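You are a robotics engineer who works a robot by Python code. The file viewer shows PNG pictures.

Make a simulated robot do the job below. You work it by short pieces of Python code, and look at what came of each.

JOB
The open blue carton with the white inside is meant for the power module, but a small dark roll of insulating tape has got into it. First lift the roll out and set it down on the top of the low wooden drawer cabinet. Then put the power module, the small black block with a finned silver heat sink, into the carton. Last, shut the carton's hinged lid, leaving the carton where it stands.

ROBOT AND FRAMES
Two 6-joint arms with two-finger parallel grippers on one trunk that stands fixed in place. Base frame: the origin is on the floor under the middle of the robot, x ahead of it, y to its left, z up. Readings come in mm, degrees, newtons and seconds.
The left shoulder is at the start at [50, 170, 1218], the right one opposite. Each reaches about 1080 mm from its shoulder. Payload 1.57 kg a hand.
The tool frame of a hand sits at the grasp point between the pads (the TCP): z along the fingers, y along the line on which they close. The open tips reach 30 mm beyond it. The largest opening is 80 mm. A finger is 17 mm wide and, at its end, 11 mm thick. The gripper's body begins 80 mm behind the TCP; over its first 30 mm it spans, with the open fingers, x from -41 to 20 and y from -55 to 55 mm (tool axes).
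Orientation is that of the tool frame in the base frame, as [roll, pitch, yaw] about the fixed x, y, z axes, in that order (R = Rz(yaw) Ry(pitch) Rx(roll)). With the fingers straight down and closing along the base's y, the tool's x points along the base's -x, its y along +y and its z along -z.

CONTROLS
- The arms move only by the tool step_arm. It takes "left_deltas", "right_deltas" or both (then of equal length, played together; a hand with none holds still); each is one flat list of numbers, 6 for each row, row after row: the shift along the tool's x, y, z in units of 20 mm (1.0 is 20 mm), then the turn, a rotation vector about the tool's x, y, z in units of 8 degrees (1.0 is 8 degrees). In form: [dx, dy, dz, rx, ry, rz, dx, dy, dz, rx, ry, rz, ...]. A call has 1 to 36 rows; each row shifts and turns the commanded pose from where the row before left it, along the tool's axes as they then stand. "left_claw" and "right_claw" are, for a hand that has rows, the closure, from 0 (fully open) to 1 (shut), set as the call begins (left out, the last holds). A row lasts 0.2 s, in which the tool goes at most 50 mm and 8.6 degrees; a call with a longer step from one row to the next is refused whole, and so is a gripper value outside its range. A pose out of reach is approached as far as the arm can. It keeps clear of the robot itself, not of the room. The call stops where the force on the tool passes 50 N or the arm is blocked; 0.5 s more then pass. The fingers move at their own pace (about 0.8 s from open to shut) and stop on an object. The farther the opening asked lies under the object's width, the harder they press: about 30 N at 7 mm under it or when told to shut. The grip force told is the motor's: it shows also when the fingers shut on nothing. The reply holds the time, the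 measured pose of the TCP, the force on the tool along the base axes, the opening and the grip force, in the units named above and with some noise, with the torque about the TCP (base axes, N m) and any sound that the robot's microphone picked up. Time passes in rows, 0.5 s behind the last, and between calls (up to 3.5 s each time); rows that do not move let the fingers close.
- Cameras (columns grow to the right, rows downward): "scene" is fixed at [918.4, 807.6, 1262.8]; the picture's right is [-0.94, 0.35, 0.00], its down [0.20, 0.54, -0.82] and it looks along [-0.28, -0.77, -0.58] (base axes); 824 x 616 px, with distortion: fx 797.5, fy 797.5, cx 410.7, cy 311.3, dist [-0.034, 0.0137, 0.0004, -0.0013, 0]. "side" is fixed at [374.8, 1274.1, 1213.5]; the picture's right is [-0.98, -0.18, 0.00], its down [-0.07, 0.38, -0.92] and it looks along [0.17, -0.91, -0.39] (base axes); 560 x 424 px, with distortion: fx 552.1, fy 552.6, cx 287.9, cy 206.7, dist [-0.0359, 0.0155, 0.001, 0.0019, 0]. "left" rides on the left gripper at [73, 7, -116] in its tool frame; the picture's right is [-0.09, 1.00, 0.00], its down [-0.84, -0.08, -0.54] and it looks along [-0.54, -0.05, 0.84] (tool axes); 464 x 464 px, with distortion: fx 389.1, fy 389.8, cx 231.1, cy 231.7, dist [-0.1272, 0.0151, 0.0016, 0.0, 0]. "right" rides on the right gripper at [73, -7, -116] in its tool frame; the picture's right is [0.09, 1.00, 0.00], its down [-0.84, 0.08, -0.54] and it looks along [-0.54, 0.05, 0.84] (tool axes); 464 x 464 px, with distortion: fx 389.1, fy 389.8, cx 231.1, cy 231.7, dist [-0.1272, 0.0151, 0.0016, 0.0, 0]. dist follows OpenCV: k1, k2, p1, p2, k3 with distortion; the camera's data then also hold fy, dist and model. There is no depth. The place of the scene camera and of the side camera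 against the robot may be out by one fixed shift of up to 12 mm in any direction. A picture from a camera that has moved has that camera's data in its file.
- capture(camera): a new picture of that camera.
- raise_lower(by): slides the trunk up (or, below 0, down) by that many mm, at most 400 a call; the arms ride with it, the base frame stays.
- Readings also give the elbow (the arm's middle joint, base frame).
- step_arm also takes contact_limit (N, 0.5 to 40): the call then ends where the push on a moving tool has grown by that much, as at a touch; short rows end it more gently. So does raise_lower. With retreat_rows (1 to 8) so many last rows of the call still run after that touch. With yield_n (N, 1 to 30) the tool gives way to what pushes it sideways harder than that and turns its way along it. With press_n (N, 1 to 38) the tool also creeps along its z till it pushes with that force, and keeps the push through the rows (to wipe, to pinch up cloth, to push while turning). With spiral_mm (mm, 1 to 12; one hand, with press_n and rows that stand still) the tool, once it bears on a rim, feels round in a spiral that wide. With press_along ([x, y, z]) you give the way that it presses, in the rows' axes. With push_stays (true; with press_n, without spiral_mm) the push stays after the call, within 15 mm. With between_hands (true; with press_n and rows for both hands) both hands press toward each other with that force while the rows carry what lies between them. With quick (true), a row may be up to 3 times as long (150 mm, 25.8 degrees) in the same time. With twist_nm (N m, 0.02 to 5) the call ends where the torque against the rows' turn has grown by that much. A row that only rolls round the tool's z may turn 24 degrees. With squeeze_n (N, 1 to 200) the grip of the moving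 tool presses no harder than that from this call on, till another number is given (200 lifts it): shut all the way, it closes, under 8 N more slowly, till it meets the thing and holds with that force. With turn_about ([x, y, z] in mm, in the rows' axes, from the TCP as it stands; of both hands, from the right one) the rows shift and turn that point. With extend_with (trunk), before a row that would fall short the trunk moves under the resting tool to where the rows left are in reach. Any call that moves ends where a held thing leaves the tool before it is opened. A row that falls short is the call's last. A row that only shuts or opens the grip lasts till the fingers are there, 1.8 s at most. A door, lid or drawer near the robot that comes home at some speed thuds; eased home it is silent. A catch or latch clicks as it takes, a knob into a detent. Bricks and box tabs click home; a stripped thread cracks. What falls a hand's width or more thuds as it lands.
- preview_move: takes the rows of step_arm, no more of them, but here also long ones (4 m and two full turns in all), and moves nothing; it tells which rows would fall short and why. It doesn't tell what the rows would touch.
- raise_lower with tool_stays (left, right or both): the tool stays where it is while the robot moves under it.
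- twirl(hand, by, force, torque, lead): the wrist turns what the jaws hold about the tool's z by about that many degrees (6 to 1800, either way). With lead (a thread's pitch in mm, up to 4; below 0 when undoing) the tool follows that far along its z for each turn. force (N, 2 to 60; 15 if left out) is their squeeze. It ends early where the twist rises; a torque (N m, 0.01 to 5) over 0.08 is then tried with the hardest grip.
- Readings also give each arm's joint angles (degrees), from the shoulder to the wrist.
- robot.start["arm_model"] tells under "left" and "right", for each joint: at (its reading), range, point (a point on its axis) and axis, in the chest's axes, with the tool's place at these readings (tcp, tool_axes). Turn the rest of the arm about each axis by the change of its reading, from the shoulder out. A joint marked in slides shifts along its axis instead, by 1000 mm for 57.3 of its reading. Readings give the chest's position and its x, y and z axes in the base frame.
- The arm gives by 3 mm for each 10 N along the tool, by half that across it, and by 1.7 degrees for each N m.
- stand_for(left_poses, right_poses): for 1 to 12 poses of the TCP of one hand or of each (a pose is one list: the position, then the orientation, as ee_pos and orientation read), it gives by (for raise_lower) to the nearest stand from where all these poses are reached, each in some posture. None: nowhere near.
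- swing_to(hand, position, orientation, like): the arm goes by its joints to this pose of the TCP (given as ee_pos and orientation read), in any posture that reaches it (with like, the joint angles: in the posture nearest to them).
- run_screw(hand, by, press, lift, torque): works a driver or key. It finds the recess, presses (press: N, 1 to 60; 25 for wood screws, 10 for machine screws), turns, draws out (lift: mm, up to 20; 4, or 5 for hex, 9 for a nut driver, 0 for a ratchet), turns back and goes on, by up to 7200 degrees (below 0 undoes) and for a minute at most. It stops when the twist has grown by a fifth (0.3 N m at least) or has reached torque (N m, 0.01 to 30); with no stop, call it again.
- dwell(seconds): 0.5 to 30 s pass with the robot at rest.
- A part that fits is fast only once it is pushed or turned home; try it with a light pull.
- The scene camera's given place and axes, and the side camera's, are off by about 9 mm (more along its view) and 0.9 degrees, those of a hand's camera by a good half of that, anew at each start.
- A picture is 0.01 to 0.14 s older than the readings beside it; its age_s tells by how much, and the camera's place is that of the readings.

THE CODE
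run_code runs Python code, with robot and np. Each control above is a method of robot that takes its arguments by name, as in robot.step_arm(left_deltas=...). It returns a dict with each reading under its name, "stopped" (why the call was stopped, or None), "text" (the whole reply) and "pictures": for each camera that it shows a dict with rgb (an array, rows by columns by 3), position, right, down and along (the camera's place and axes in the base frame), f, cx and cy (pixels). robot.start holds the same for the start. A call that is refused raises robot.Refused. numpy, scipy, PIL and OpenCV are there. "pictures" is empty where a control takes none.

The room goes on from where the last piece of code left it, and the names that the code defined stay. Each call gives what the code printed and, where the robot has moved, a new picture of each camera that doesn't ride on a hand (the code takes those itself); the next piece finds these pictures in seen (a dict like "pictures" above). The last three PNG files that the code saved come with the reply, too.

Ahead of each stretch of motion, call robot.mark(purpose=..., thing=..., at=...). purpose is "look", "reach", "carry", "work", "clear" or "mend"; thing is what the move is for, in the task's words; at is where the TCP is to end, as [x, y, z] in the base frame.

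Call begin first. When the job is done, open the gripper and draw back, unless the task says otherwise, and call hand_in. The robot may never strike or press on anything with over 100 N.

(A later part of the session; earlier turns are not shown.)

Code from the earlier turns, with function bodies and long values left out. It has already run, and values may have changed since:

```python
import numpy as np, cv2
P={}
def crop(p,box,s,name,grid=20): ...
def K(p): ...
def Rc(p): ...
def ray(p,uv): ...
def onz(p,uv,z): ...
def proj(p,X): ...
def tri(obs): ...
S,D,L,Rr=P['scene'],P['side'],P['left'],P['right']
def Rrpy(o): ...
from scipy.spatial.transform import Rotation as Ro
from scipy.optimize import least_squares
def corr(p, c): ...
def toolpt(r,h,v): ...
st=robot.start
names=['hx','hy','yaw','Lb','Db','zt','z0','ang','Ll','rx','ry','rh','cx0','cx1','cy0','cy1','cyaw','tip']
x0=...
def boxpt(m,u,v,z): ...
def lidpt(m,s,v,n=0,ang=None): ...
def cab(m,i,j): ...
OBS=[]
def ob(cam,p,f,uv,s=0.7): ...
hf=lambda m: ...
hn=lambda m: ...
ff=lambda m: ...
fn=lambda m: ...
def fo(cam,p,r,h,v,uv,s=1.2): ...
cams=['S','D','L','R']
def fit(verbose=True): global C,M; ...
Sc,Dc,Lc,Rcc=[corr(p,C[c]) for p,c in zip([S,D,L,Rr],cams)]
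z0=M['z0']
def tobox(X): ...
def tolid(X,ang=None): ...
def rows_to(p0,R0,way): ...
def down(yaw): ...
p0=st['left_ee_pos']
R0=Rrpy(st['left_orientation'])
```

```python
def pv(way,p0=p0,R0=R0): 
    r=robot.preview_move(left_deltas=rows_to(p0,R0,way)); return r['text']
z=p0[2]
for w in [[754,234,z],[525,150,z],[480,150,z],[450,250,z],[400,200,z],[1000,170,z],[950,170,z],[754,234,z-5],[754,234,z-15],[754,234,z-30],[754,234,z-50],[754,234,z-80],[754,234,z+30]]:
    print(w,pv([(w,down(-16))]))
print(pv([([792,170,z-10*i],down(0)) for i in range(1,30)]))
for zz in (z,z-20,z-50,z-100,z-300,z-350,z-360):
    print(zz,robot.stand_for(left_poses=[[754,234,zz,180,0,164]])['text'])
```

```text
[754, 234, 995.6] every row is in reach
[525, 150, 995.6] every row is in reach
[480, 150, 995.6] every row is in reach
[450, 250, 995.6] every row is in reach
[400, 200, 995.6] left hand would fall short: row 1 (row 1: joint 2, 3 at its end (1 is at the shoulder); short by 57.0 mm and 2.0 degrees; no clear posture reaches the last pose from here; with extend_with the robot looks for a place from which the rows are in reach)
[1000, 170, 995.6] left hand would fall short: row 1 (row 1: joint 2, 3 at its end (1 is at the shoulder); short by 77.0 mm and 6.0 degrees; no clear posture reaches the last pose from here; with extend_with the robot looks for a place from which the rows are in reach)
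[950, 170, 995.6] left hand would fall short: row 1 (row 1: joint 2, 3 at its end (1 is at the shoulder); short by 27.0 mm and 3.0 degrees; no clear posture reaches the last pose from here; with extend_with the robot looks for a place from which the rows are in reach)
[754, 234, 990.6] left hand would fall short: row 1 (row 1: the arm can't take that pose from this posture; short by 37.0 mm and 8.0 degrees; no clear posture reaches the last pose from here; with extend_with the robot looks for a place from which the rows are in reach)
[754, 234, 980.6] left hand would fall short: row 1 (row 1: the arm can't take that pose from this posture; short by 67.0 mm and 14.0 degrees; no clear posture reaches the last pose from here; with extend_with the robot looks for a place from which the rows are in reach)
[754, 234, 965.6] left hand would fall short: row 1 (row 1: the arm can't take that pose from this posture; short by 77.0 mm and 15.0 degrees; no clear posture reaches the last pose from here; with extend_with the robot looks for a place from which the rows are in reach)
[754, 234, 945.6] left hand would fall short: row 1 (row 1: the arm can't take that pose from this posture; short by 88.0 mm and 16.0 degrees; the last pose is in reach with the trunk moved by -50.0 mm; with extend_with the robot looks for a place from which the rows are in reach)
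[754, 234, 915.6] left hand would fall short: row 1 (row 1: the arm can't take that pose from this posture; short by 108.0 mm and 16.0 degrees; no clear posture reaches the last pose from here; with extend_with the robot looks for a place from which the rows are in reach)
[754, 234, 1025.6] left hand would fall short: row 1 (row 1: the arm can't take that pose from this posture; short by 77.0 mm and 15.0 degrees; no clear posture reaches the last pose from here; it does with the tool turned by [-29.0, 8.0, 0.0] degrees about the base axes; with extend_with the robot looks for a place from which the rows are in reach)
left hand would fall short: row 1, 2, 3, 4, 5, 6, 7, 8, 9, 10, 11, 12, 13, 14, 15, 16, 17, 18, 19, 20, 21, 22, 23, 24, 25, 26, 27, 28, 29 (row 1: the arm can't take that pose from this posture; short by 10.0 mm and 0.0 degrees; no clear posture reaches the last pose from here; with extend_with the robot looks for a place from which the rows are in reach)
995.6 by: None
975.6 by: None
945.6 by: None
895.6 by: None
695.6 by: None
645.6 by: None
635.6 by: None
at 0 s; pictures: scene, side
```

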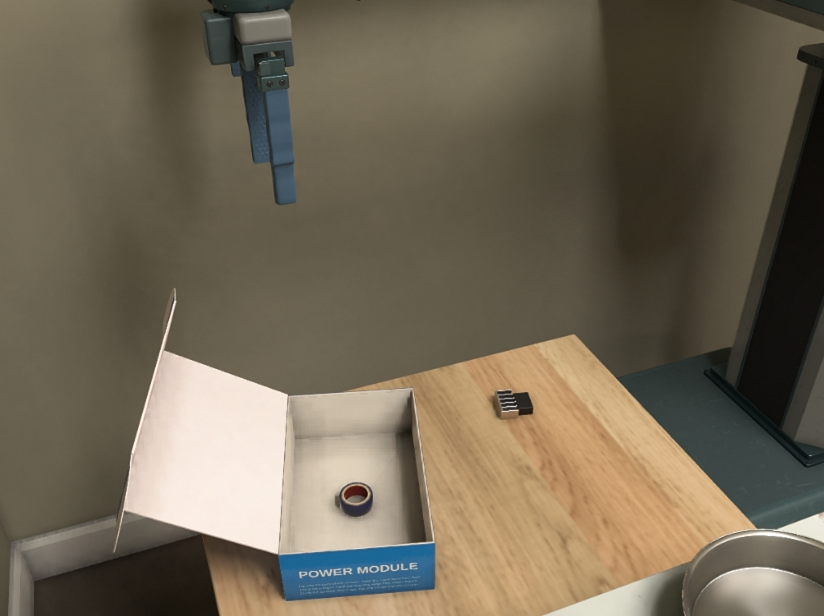

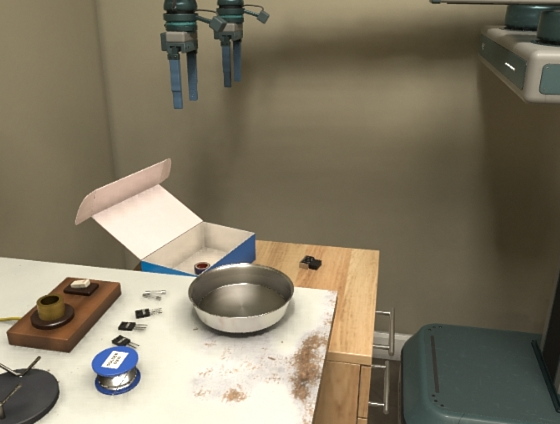

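```python
last=dict(st)
CMD={'left':down(0),'right':down(0)}
def show(r,hs=('left',)):
    global last; last=r
    print('t',r['time'],'stopped:',r['stopped'],'chest',r.get('chest position'))
    for h in hs: print(h,r[h+'_ee_pos'],r[h+'_orientation'],'F',r[h+'_contact_force'],'w',r[h+'_width'],'g',r[h+'_gripper_force'],r[h+'_joint angles'])
    for l in r['text'].split('\n'):
        if not l.startswith(('left_','right_','time','chest','trunk travel')): print('  >',l)
    return r
def ease(n):
    t=np.arange(1,n+1)/n; return 0.5-0.5*np.cos(np.pi*t)
def flat(h,xy,R1=None,n=None,claw=None,**kw):
    p=np.array(last[h+'_ee_pos'],float);R=CMD[h];R1=R if R1 is None else R1
    d=np.array([xy[0]-p[0],xy[1]-p[1],0]);rv=Ro.from_matrix(R.T@R1).as_rotvec()
    if n is None: n=int(max(2,np.ceil(np.linalg.norm(d)/24),np.ceil(np.degrees(np.linalg.norm(rv))/4.5)))
    way=[(p+d*s,R@Ro.from_rotvec(rv*s).as_matrix()) for s in ease(n)]
    a={h+'_deltas':rows_to(p,R,way)}
    if claw is not None: a[h+'_claw']=claw
    r=robot.step_arm(**a,**kw);CMD[h]=R1
    return show(r,(h,))
def cap(c): return robot.capture(camera=c)['pictures'][c]
robot.mark(purpose='reach',thing='roll of insulating tape',at=[754,234,633])
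r1=flat('left',(753.7,233.6),down(-17),claw=0.2)
L1=cap('left')
r2=show(robot.raise_lower(by=-270),('left','right'))
L2=cap('left');S2=cap('scene');D2=cap('side');R2=cap('right')
crop(L1,(110,0,464,280),3,'a.png');crop(L2,(0,0,464,330),2.4,'b.png');crop(R2,(200,0,464,280),3,'c.png')
```

```text
t 1.8 stopped: None chest [3.5, 0.3, 1218.8]
left [755.1, 233.2, 997.0] [-179.9, -0.2, 163.1] F [0.6, -0.4, -0.1] w 64.1 g 0.1 [5.1, 0.0, 7.6, 10.0, 0.1, -90.2, -22.0]
  > left joints allow a turn about the tool's z of: [150.0, -190.0]
t 5.3 stopped: None chest [2.1, 0.0, 947.9]
left [753.6, 232.0, 726.2] [-179.9, -0.2, 163.2] F [0.2, 0.1, -0.2] w 64.1 g 0.1 [5.2, 0.0, 7.5, 9.9, 0.1, -90.2, -22.0]
right [765.6, -89.9, 725.6] [180.0, -0.1, 180.0] F [0.3, -0.2, -0.3] w 80.1 g 0.1 [-6.4, 0.0, 7.9, 10.4, 0.0, -90.0, 6.4]
at 5 s; pictures: scene, side, a.png, b.png, c.png
```

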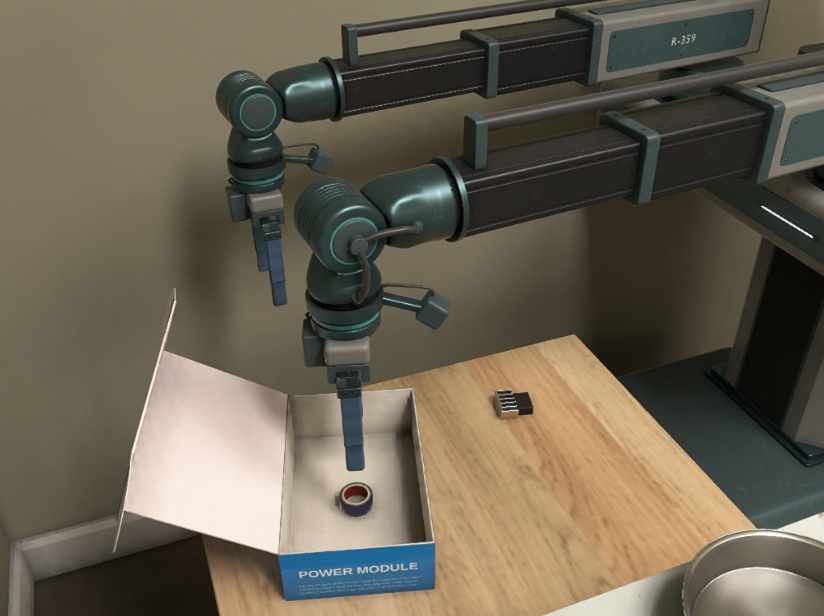

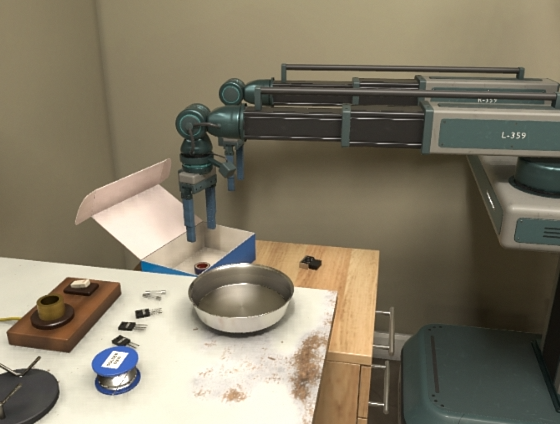

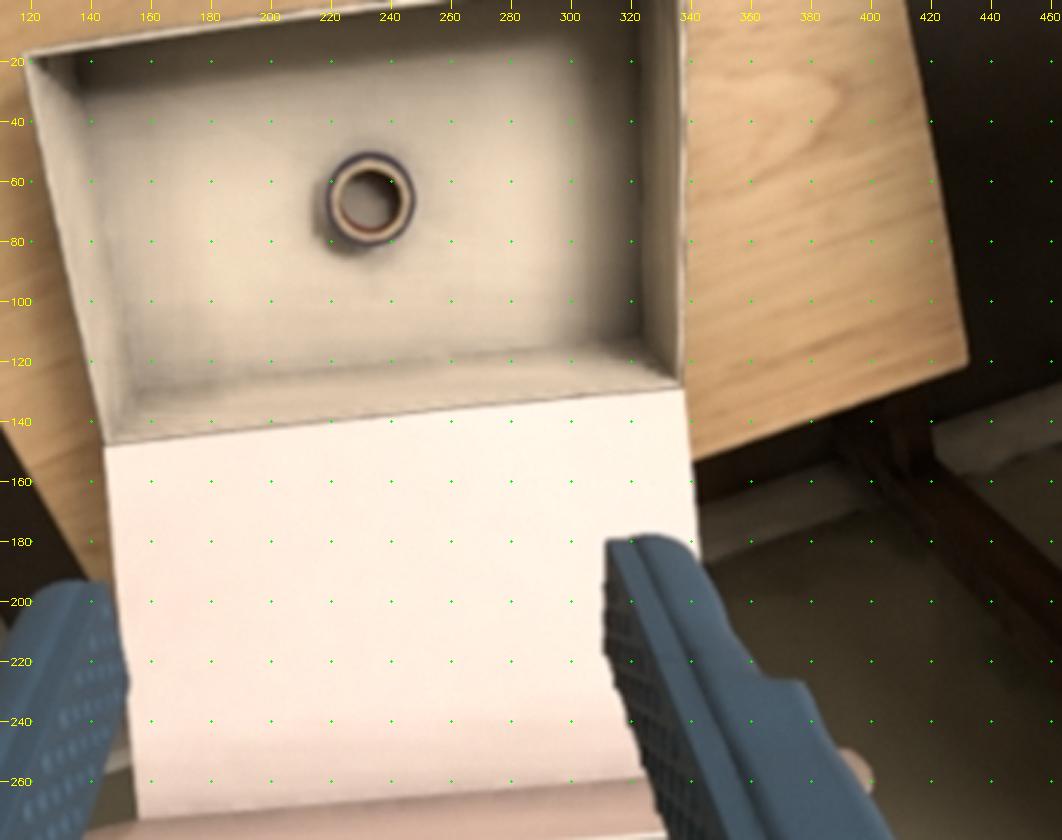

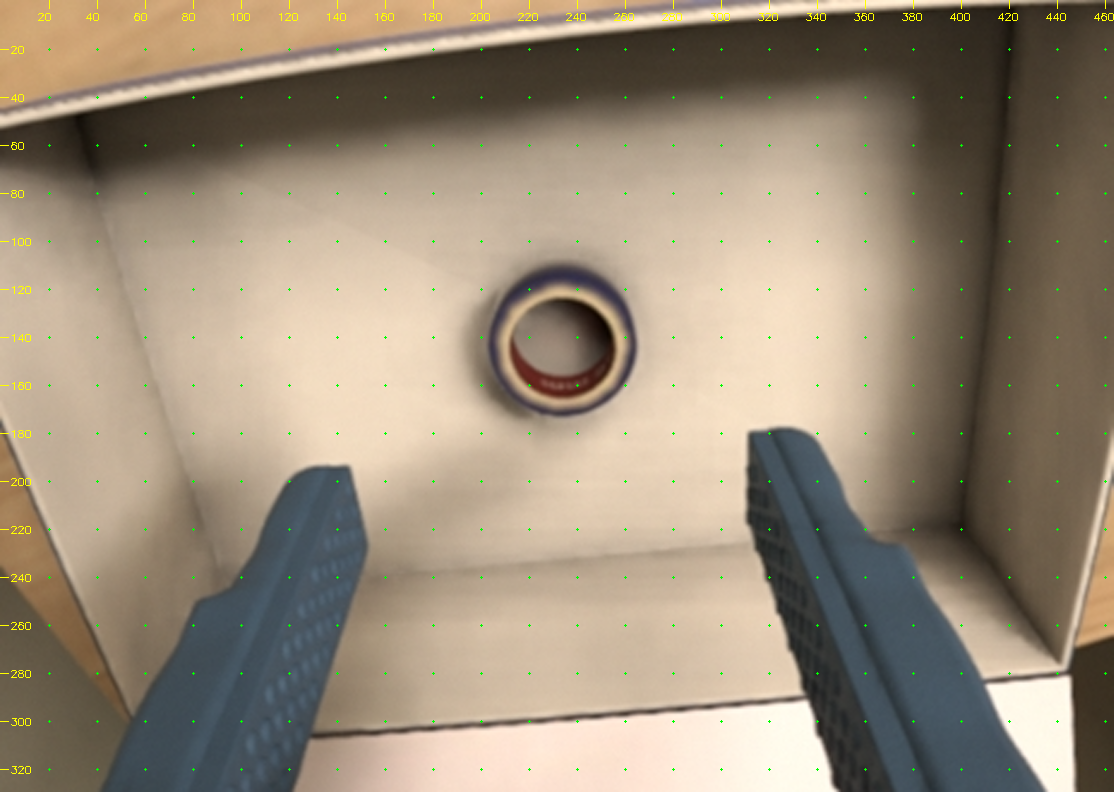

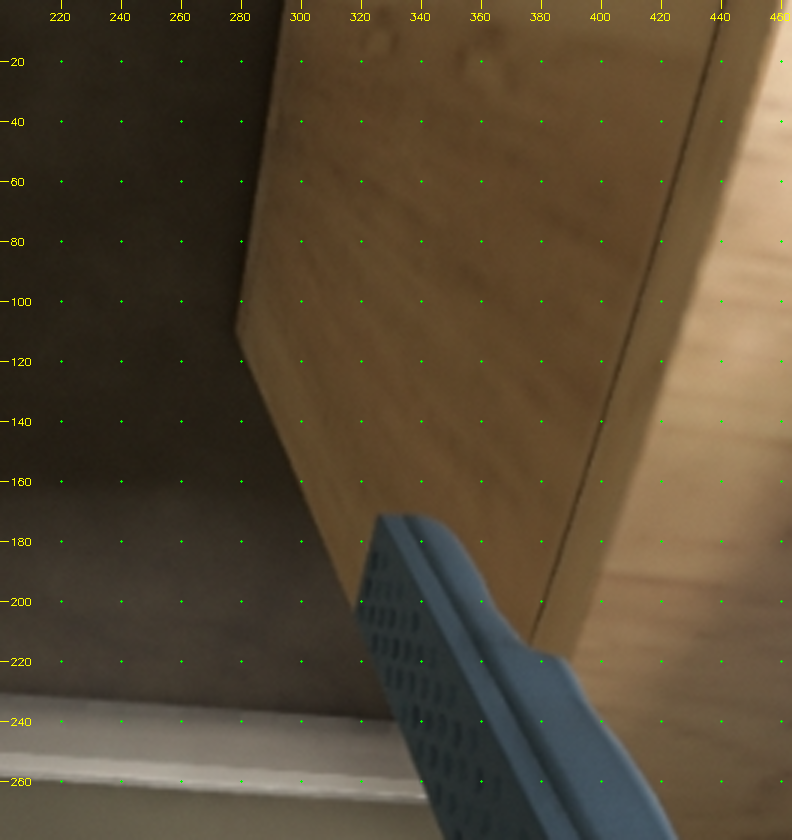

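```python
rt=lambda m:np.array([m['rx'],m['ry'],m['z0']+m['rh']])
ob('L',L1,rt,(233.2,66),1);ob('L',L1,hf,(144.5,148),1);ob('L',L1,hn,(337.7,129),1);ob('L',L1,ff,(117.7,17.5),1);ob('L',L1,lambda m:cab(m,1,1),(432.7,121),1.2)
ob('L',L2,rt,(233.8,143.8),1.2);ob('L',L2,hn,(445.5,280),1.5)
fo('L',L2,r2,'left',(8.5,-32),(145,194),2.5);fo('L',L2,r2,'left',(-8.5,-32),(153,228),2.5)
fo('L',L2,r2,'left',(8.5,32),(311.5,179.5),2.5);fo('L',L2,r2,'left',(-8.5,32),(310.7,216),2.5)
crop(S2,(320,410,390,480),12,'a.png',10);crop(S2,(240,240,310,315),12,'b.png',10);crop(D2,(175,160,255,250),10,'c.png',10)
fit()
```

```text
{'hx': (825.0, 0.9), 'hy': (213.4, 0.8), 'yaw': (-16.1, 0.2), 'Lb': (225.2, 1.0), 'Db': (144.4, 0.8), 'zt': (668.0, 1.7), 'z0': (598.7, 2.1), 'ang': (149.5, 0.5), 'Ll': (146.3, 1.0), 'rx': (755.4, 0.9), 'ry': (233.2, 0.8), 'rh': (20.3, 1.3), 'cx0': (371.3, 2.7), 'cx1': (917.6, 1.6), 'cy0': (41.9, 2.0), 'cy1': (459.3, 2.2), 'cyaw': (-0.4, 0.3), 'tip': (29.7, 1.0)}
S [8.62, -2.82, -2.0, 0.71, 0.37, 0.8]
D [4.34, 2.77, 6.13, 0.41, 0.18, -0.28]
L [0.92, -6.76, 8.79, 0.29, -0.1, 0.1]
R [0.47, 3.04, -1.67, -0.29, 0.44, 0.4]
S [123.5 510. ] [-1.9 -0.9]
S [574. 335.] [ 0.2 -1.5]
L [117.7  17.5] [-1.3 -0.8]
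cost 24.04300326989913
at 5 s; pictures: a.png, b.png, c.png
```

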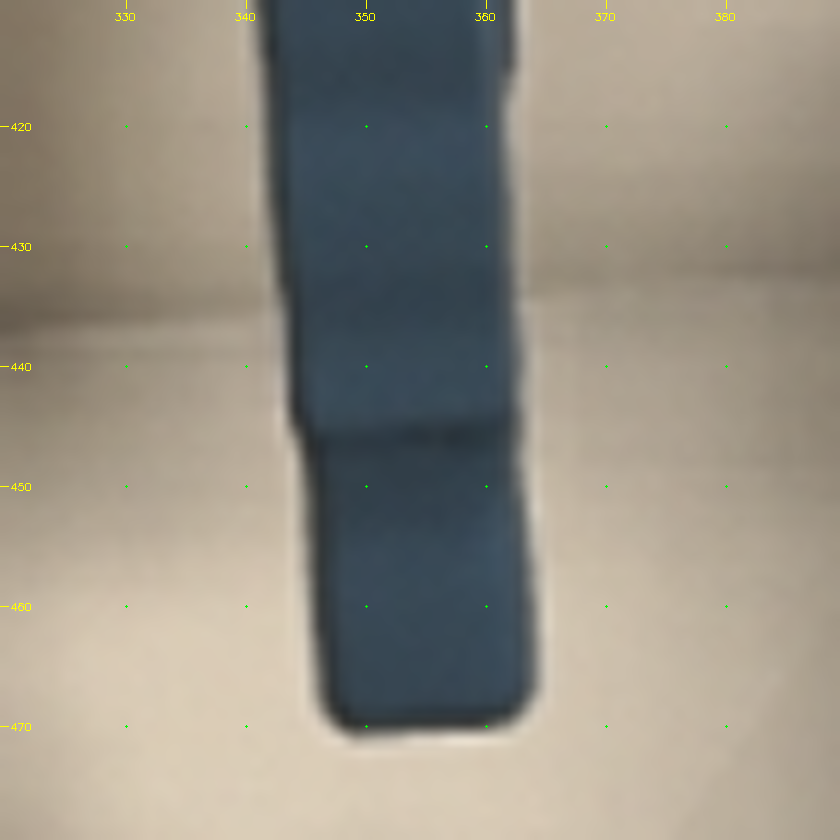

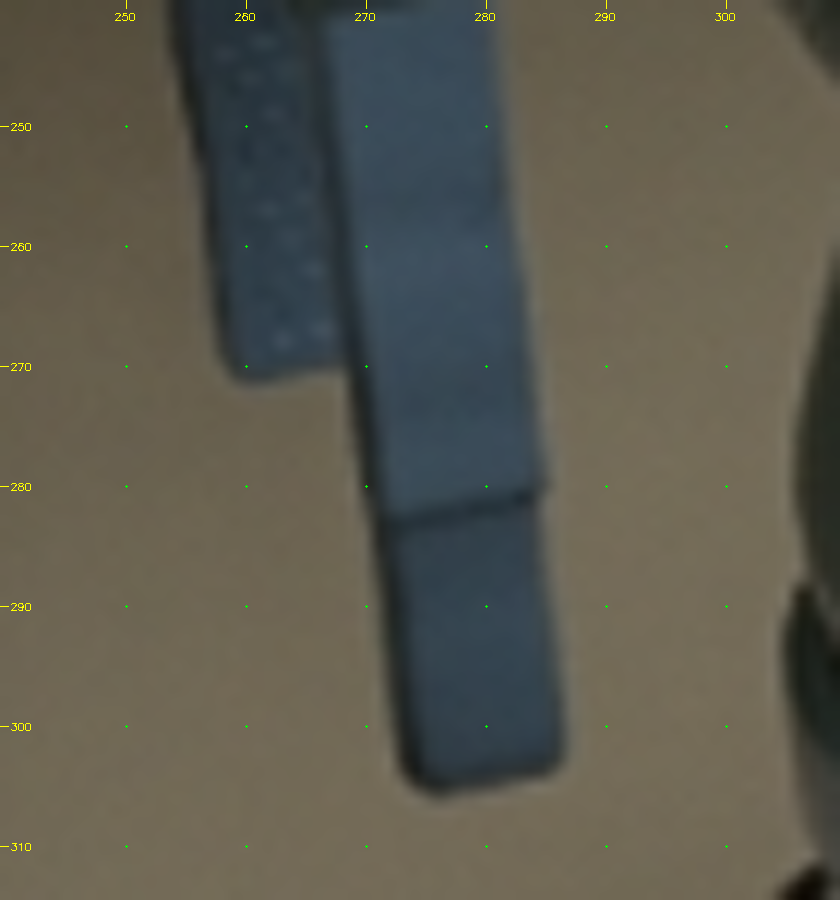

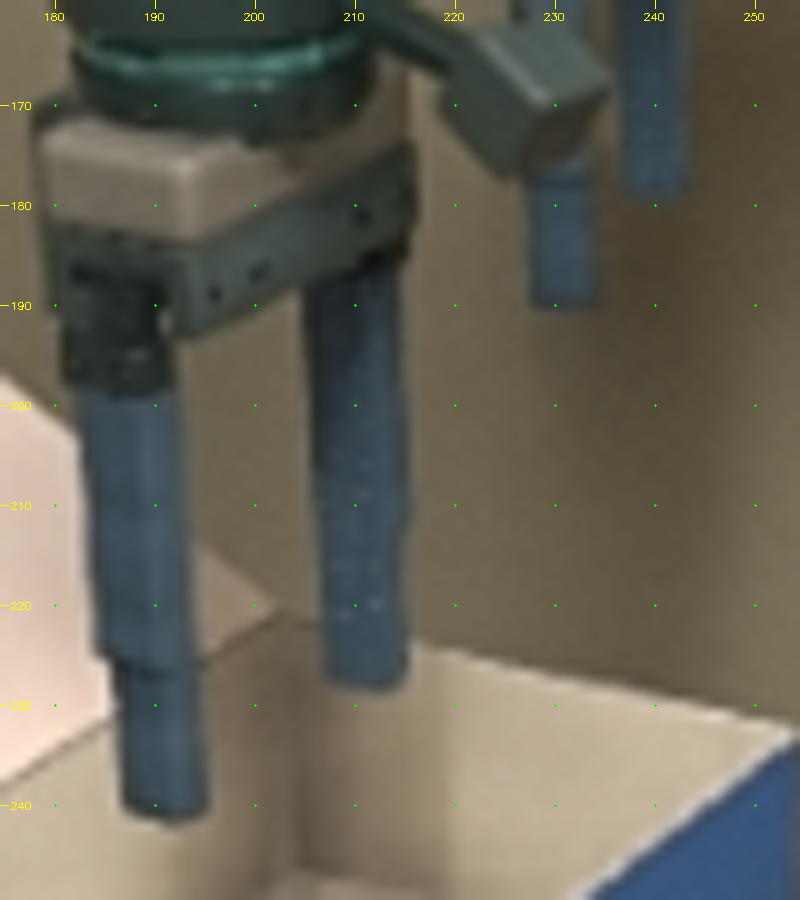

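```python
fo('S',S2,r2,'left',(0,39),(355.7,470.5));fo('S',S2,r2,'right',(0,47),(280.2,305))
fo('D',D2,r2,'left',(0,38),(190.7,241.5),.7);fo('D',D2,r2,'left',(0,-33),(210.8,228.7),.7)
fo('D',D2,r2,'right',(0,47),(230.7,190.4),.7);fo('D',D2,r2,'right',(0,-40),(239.8,179.6),.7)
fit()
zg=M['z0']+1.5+4+30
print(zg)
assert abs(M['rx']-753.6)<4 and abs(M['ry']-232.5)<4 and 629<zg<639
r=show(robot.raise_lower(by=zg-726.0))
L3=cap('left');crop(L3,(0,60,464,400),2,'a.png')
```

```text
{'hx': (825.0, 0.7), 'hy': (213.2, 0.7), 'yaw': (-16.0, 0.2), 'Lb': (224.5, 0.9), 'Db': (143.7, 0.6), 'zt': (669.7, 1.4), 'z0': (601.0, 1.7), 'ang': (149.5, 0.5), 'Ll': (145.8, 0.9), 'rx': (755.5, 0.7), 'ry': (233.0, 0.8), 'rh': (20.1, 1.3), 'cx0': (373.7, 2.5), 'cx1': (917.4, 1.4), 'cy0': (42.0, 1.8), 'cy1': (458.1, 2.1), 'cyaw': (-0.3, 0.3), 'tip': (29.7, 1.0)}
S [9.61, -2.19, 0.83, 0.82, 0.25, 0.78]
D [3.31, 2.8, 12.38, 0.47, 0.16, -0.22]
L [0.83, -6.62, 8.47, 0.22, -0.08, 0.06]
R [0.24, 2.87, -1.78, -0.38, 0.51, 0.48]
S [123.5 510. ] [-2.  -1.1]
S [263.  162.3] [1.7 0.9]
L [117.7  17.5] [-1.5 -0.4]
S [355.7 470.5] [-1.2 -1.7]
cost 29.10522961915546
636.5036147483087
t 7.0 stopped: None chest [2.0, -0.4, 858.8]
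left [753.2, 233.7, 638.8] [-179.9, -0.2, 163.2] F [0.2, 0.3, -0.1] w 64.1 g 0.1 [5.2, 0.0, 7.6, 9.9, 0.1, -90.2, -22.0]
at 7 s; pictures: scene, side, a.png
```

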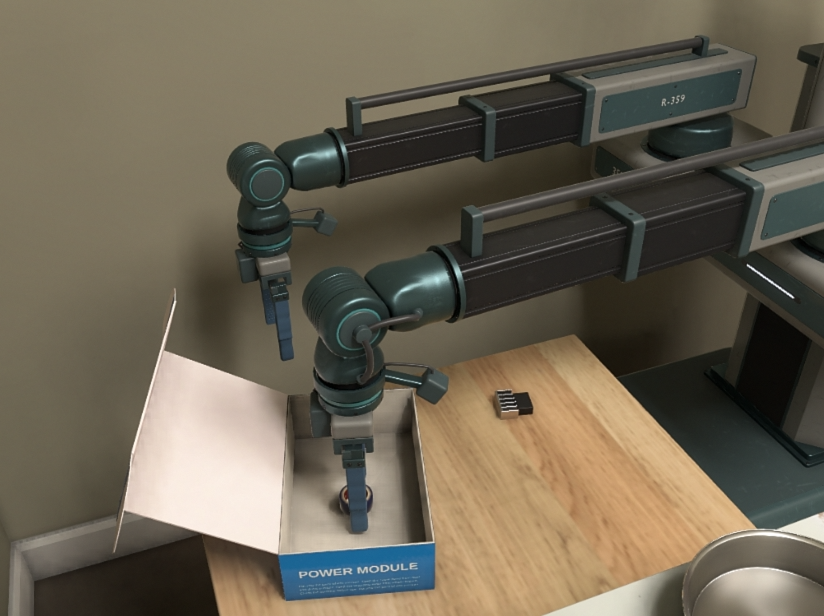

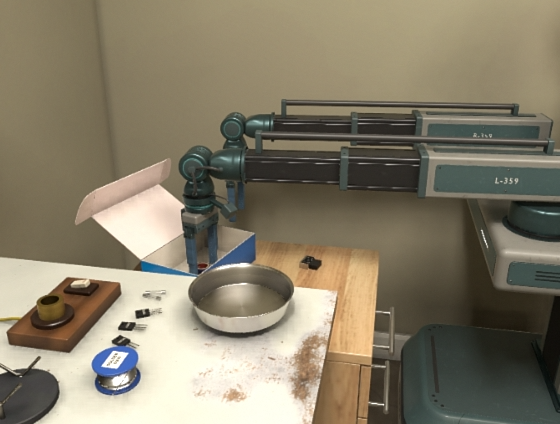

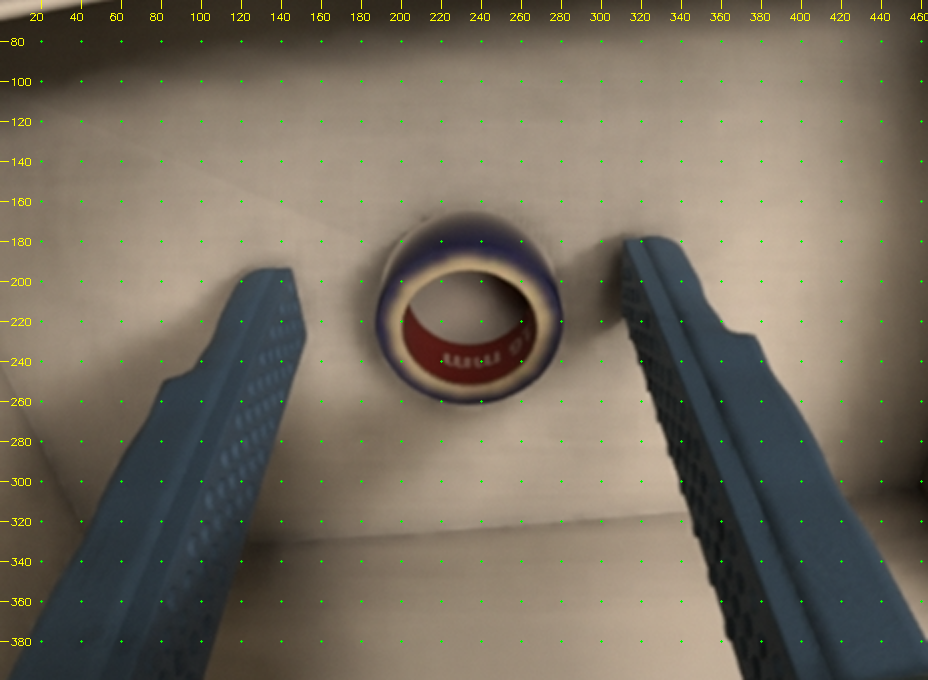

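```python
X,e=tri([(corr(L2,C['L']),(233.8,143.8)),(corr(L3,C['L']),(234.5,223.5)),(corr(S,C['S']),(355.7,493.5))]);print(X,e)
assert X[2]>616
r=show(robot.step_arm(left_deltas=[0]*6,left_claw=1,squeeze_n=15))
zgrasp_chest=r['chest position'][2]
if 28<r['left_width']<39:
    robot.mark(purpose='carry',thing='roll of insulating tape',at=[555,275,635])
    r=show(robot.raise_lower(by=95))
L4=cap('left');crop(L4,(0,60,464,400),2,'a.png')
```

```text
[755.3 233.6 621.2] [array([ 0.5, -0. ]), array([-1.4,  1.5]), array([0.4, 0.4])]
t 8.8 stopped: None chest [1.4, -0.1, 858.2]
left [753.1, 232.8, 637.0] [-180.0, -0.1, 163.1] F [0.1, 0.2, 0.0] w 35.3 g 13.9 [5.1, 0.0, 7.6, 9.9, 0.0, -90.0, -22.0]
  > left joints allow a turn about the tool's z of: [150.0, -190.0]
t 10.4 stopped: None chest [2.3, 0.2, 952.8]
left [753.0, 231.6, 732.0] [-180.0, -0.1, 163.1] F [0.5, -0.2, 0.0] w 35.3 g 13.4 [5.1, 0.0, 7.5, 9.9, 0.0, -90.0, -21.9]
at 10 s; pictures: scene, side, a.png
```

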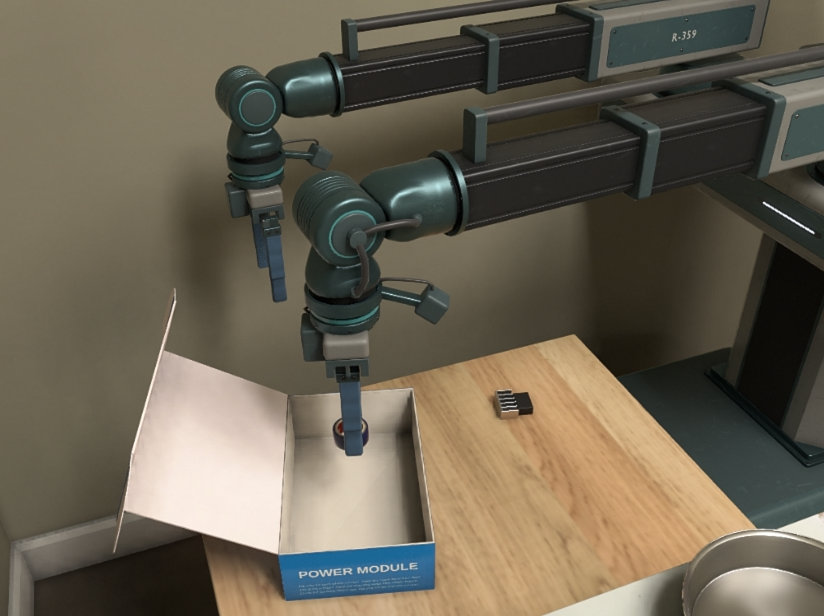

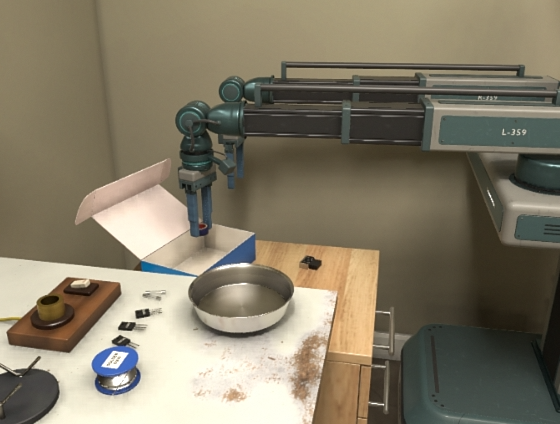

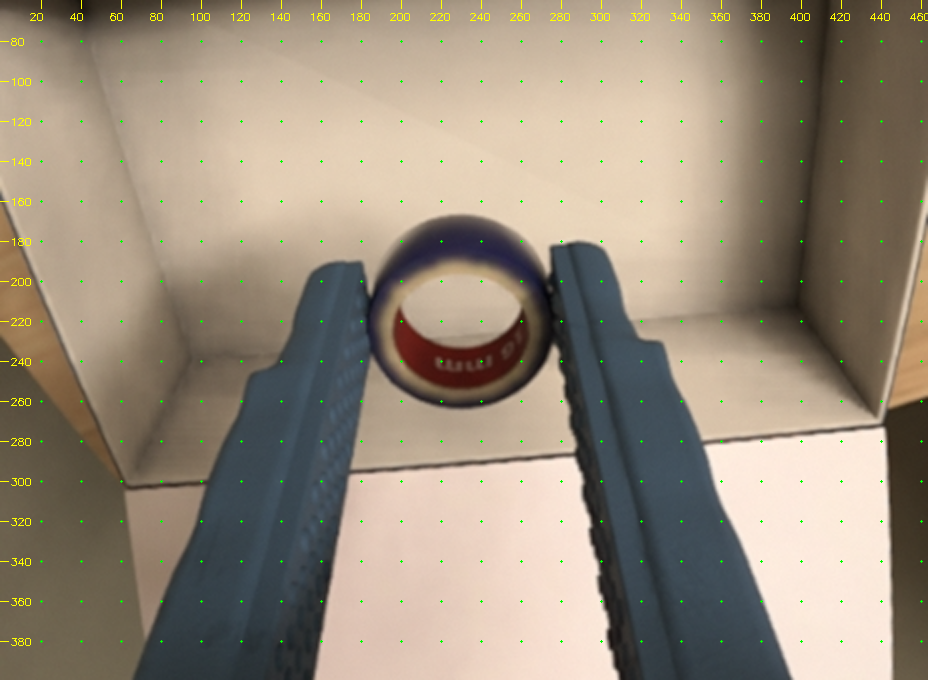

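```python
ob('L',L4,hf,(62,304.5),1.5);ob('L',L4,hn,(442.5,272),1.5)
r=flat('left',(550,275))
L5=cap('left')
r=show(robot.raise_lower(by=-88))
r=show(robot.raise_lower(by=-14,contact_limit=3))
L6=cap('left');crop(L5,(0,0,464,340),2,'a.png');crop(L6,(0,60,464,400),2,'b.png')
```

```text
t 12.7 stopped: None chest [2.0, 0.3, 952.9]
left [550.2, 275.6, 732.6] [-180.0, -0.1, 163.1] F [-0.6, 0.6, -0.2] w 35.3 g 13.4 [12.0, 0.0, 2.1, 4.3, 0.0, -90.0, -28.9]
  > left joints allow a turn about the tool's z of: [140.0, -200.0]
t 14.2 stopped: None chest [0.5, 0.3, 865.2]
left [550.1, 275.5, 643.9] [-180.0, -0.1, 163.1] F [0.2, 1.1, 0.2] w 35.3 g 13.4 [12.0, 0.0, 2.0, 4.3, 0.0, -90.0, -28.9]
t 15.8 stopped: the force on the tool changed by as much as was asked; the commanded pose is now the measured one chest [1.0, -0.4, 854.3]
left [551.7, 277.3, 631.6] [-180.0, -0.1, 163.2] F [0.3, 1.1, -0.1] w 35.3 g 13.9 [12.0, 0.0, 2.1, 4.3, 0.0, -90.1, -28.8]
  > stopped: the force on the tool changed by as much as was asked; the commanded pose is now the measured one
at 16 s; pictures: scene, side, a.png, b.png
```

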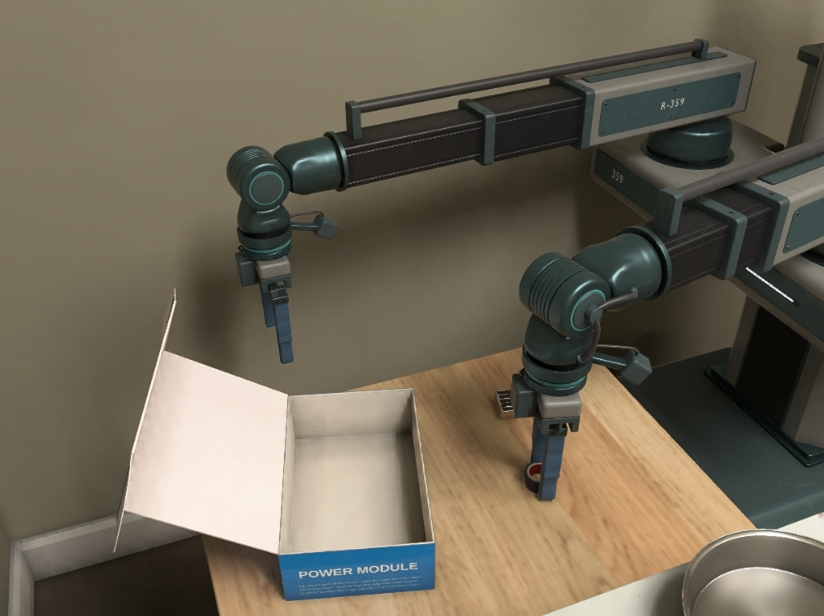

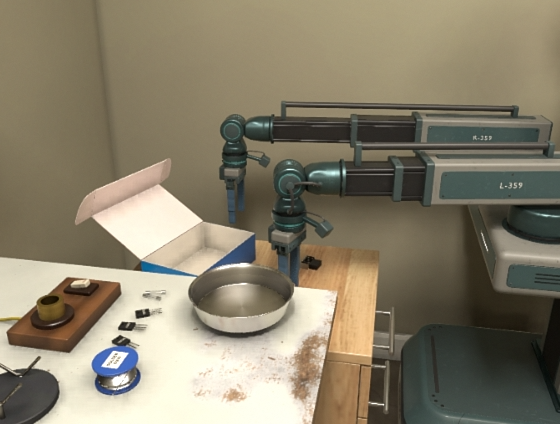

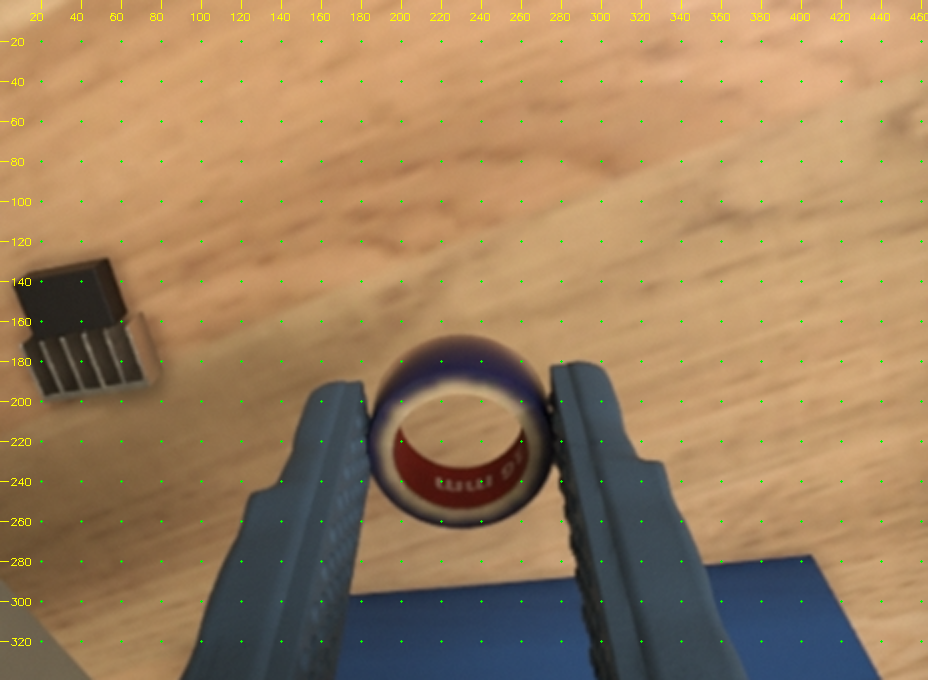

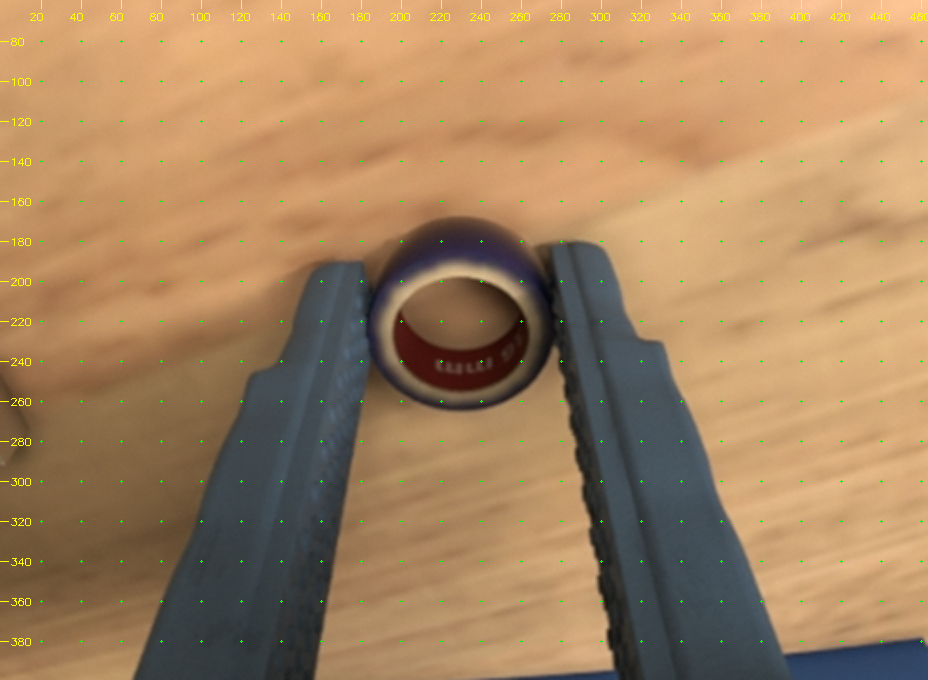

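```python
Sc=corr(S,C['S']);L5c=corr(L5,C['L'])
cs=[]
for a,b in [((501,411.3),(71,190.5)),((496,390),(22,198)),((511.5,388.7),(11.5,171)),((518,410),(62,162)),((527.3,391.7),(6.5,139.5)),((532.5,407),(44,131.5))]:
    X,e=tri([(Sc,a),(L5c,b)]);print(X,e);cs.append(X)
hs=np.mean(cs[:4],0);print('heat sink centre',hs, np.degrees(np.arctan2(*( (cs[0]+cs[3]-cs[1]-cs[2])[[0,1]]*[-1,1]))))
u=np.array([np.cos(np.radians(-17)),np.sin(np.radians(-17))])
g=hs[:2]-3*u;print(g)
assert np.linalg.norm(g-[529,150])<8
robot.mark(purpose='clear',thing='roll of insulating tape',at=[551,276,675])
r=show(robot.step_arm(left_deltas=[0]*6,left_claw=0.2))
r=show(robot.raise_lower(by=40))
robot.mark(purpose='reach',thing='power module',at=[float(g[0]),float(g[1]),632])
r=flat('left',g)
L7=cap('left');crop(L7,(120,80,350,280),4,'a.png',10)
```

```text
[547.1 164.2 611.5] [array([0.7, 0.9]), array([-1.3,  1.6])]
[537.4 130.7 615.3] [array([0.8, 1.4]), array([-2.1,  2.3])]
[518.5 136.7 615.9] [array([1. , 1.5]), array([-2.4,  2.7])]
[527.4 171.1 612.9] [array([0.7, 0.9]), array([-1.3,  1.7])]
[500.2 144.8 612. ] [array([1. , 1.3]), array([-2. ,  2.5])]
[506.4 170.  609.8] [array([0.9, 0.9]), array([-1.4,  2.1])]
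heat sink centre [532.6 150.7 613.9] -15.296628728830624
[529.8 151.6]
t 16.6 stopped: None chest [1.0, -0.4, 854.3]
left [550.8, 275.8, 632.4] [-180.0, -0.2, 163.2] F [-0.5, 1.1, -0.3] w 63.9 g 0.1 [12.0, 0.0, 2.1, 4.3, 0.0, -90.1, -28.8]
  > left joints allow a turn about the tool's z of: [140.0, -200.0]
t 17.8 stopped: None chest [0.6, -0.0, 894.1]
left [550.5, 277.1, 672.9] [-180.0, -0.2, 163.1] F [-0.8, -0.4, -0.4] w 63.9 g 0.0 [12.0, 0.0, 2.1, 4.3, 0.0, -90.1, -28.9]
t 19.3 stopped: None chest [0.6, -0.1, 894.1]
left [529.7, 151.3, 672.0] [-180.0, -0.1, 163.1] F [1.0, 0.2, -0.4] w 63.9 g 0.1 [-2.4, 0.0, 1.2, 3.4, -0.1, -90.1, -14.4]
  > left joints allow a turn about the tool's z of: [150.0, -180.0]
at 19 s; pictures: scene, side, a.png
```

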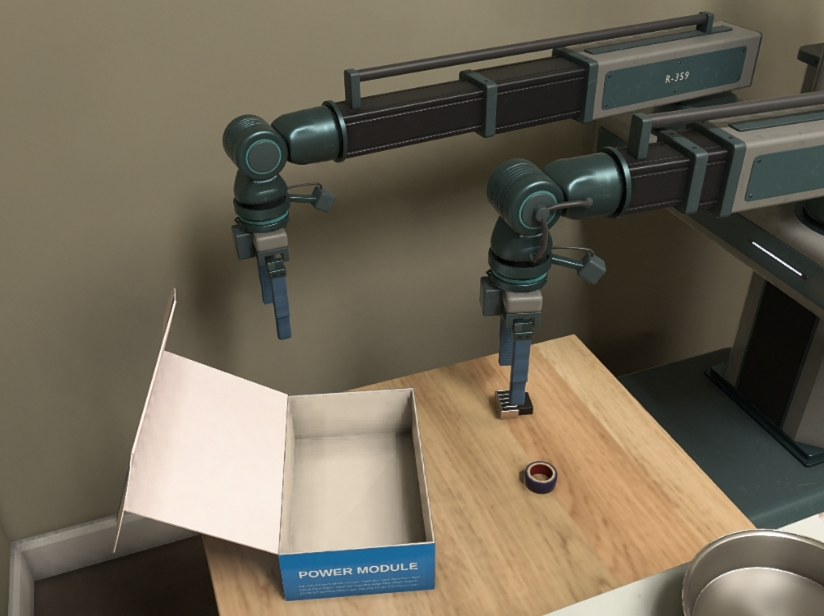

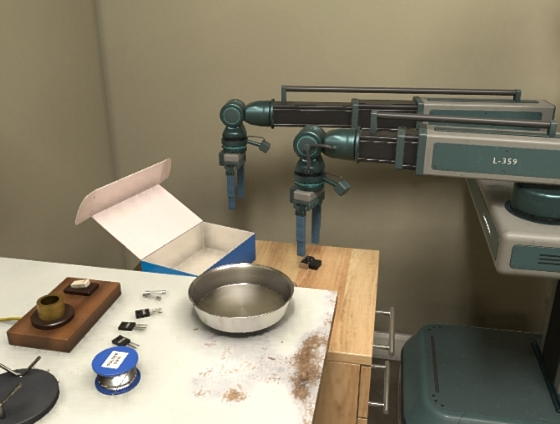

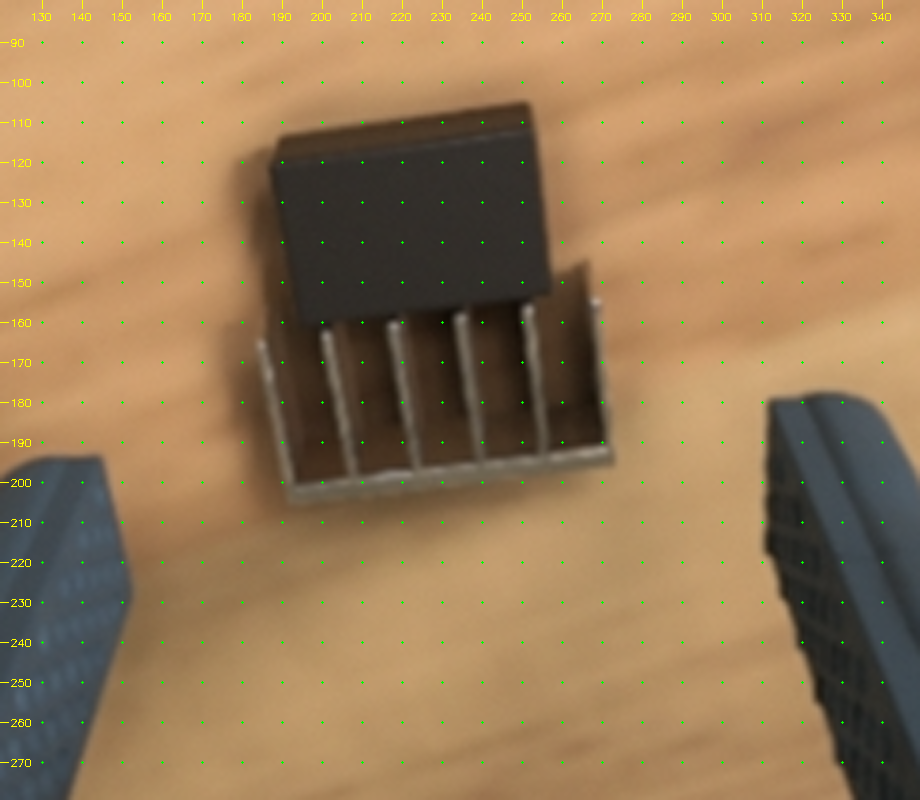

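```python
L7c=corr(L7,C['L'])
q=np.array([onz(L7c,uv,613) for uv in [(184.5,164.5),(269,154),(273,195),(191.7,204.7)]])
loc=(q-np.array(last['left_ee_pos']))@CMD['left'];print(q,loc,loc.mean(0))
assert abs(loc.mean(0)[1])<5 and -8<loc.mean(0)[0]<3
r=show(robot.raise_lower(by=-40.5))
print(r['left_contact_force'])
assert abs(r['left_contact_force'][2])<3
r=show(robot.step_arm(left_deltas=[0]*6,left_claw=1,squeeze_n=15))
zgm=r['chest position'][2]
L8=cap('left');crop(L8,(120,100,350,300),3,'a.png',10)
if 33<r['left_width']<43:
    robot.mark(purpose='carry',thing='power module',at=[760,232,636])
    r=show(robot.raise_lower(by=98))
L9=cap('left');crop(L9,(120,100,350,300),3,'b.png',10)
```

```text
[[517.  133.1 613. ]
 [526.9 170.7 613. ]
 [547.2 165.6 613. ]
 [537.3 127.3 613. ]] [[  6.8 -21.1  59. ]
 [  8.4  17.7  59. ]
 [-12.5  18.7  59. ]
 [-14.3 -20.8  59. ]] [-2.9 -1.3 59. ]
t 20.4 stopped: None chest [0.1, 0.0, 852.0]
left [529.7, 150.8, 631.9] [-179.9, -0.1, 163.1] F [0.2, 1.0, -0.9] w 63.9 g 0.1 [-2.3, 0.0, 1.2, 3.3, 0.0, -90.1, -14.5]
[0.2, 1.0, -0.9]
t 22.1 stopped: None chest [0.1, 0.0, 851.9]
left [530.0, 150.0, 631.5] [-179.8, -0.2, 163.0] F [0.2, -0.6, 0.1] w 39.3 g 13.0 [-2.2, 0.0, 1.2, 3.4, 0.2, -90.1, -14.7]
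  > left joints allow a turn about the tool's z of: [150.0, -180.0]
t 23.7 stopped: None chest [0.9, 0.4, 951.3]
left [529.7, 150.8, 730.2] [-179.8, -0.2, 163.0] F [-0.3, 0.1, -0.2] w 39.3 g 12.7 [-2.2, 0.0, 1.2, 3.4, 0.1, -90.1, -14.6]
at 24 s; pictures: scene, side, a.png, b.png
```

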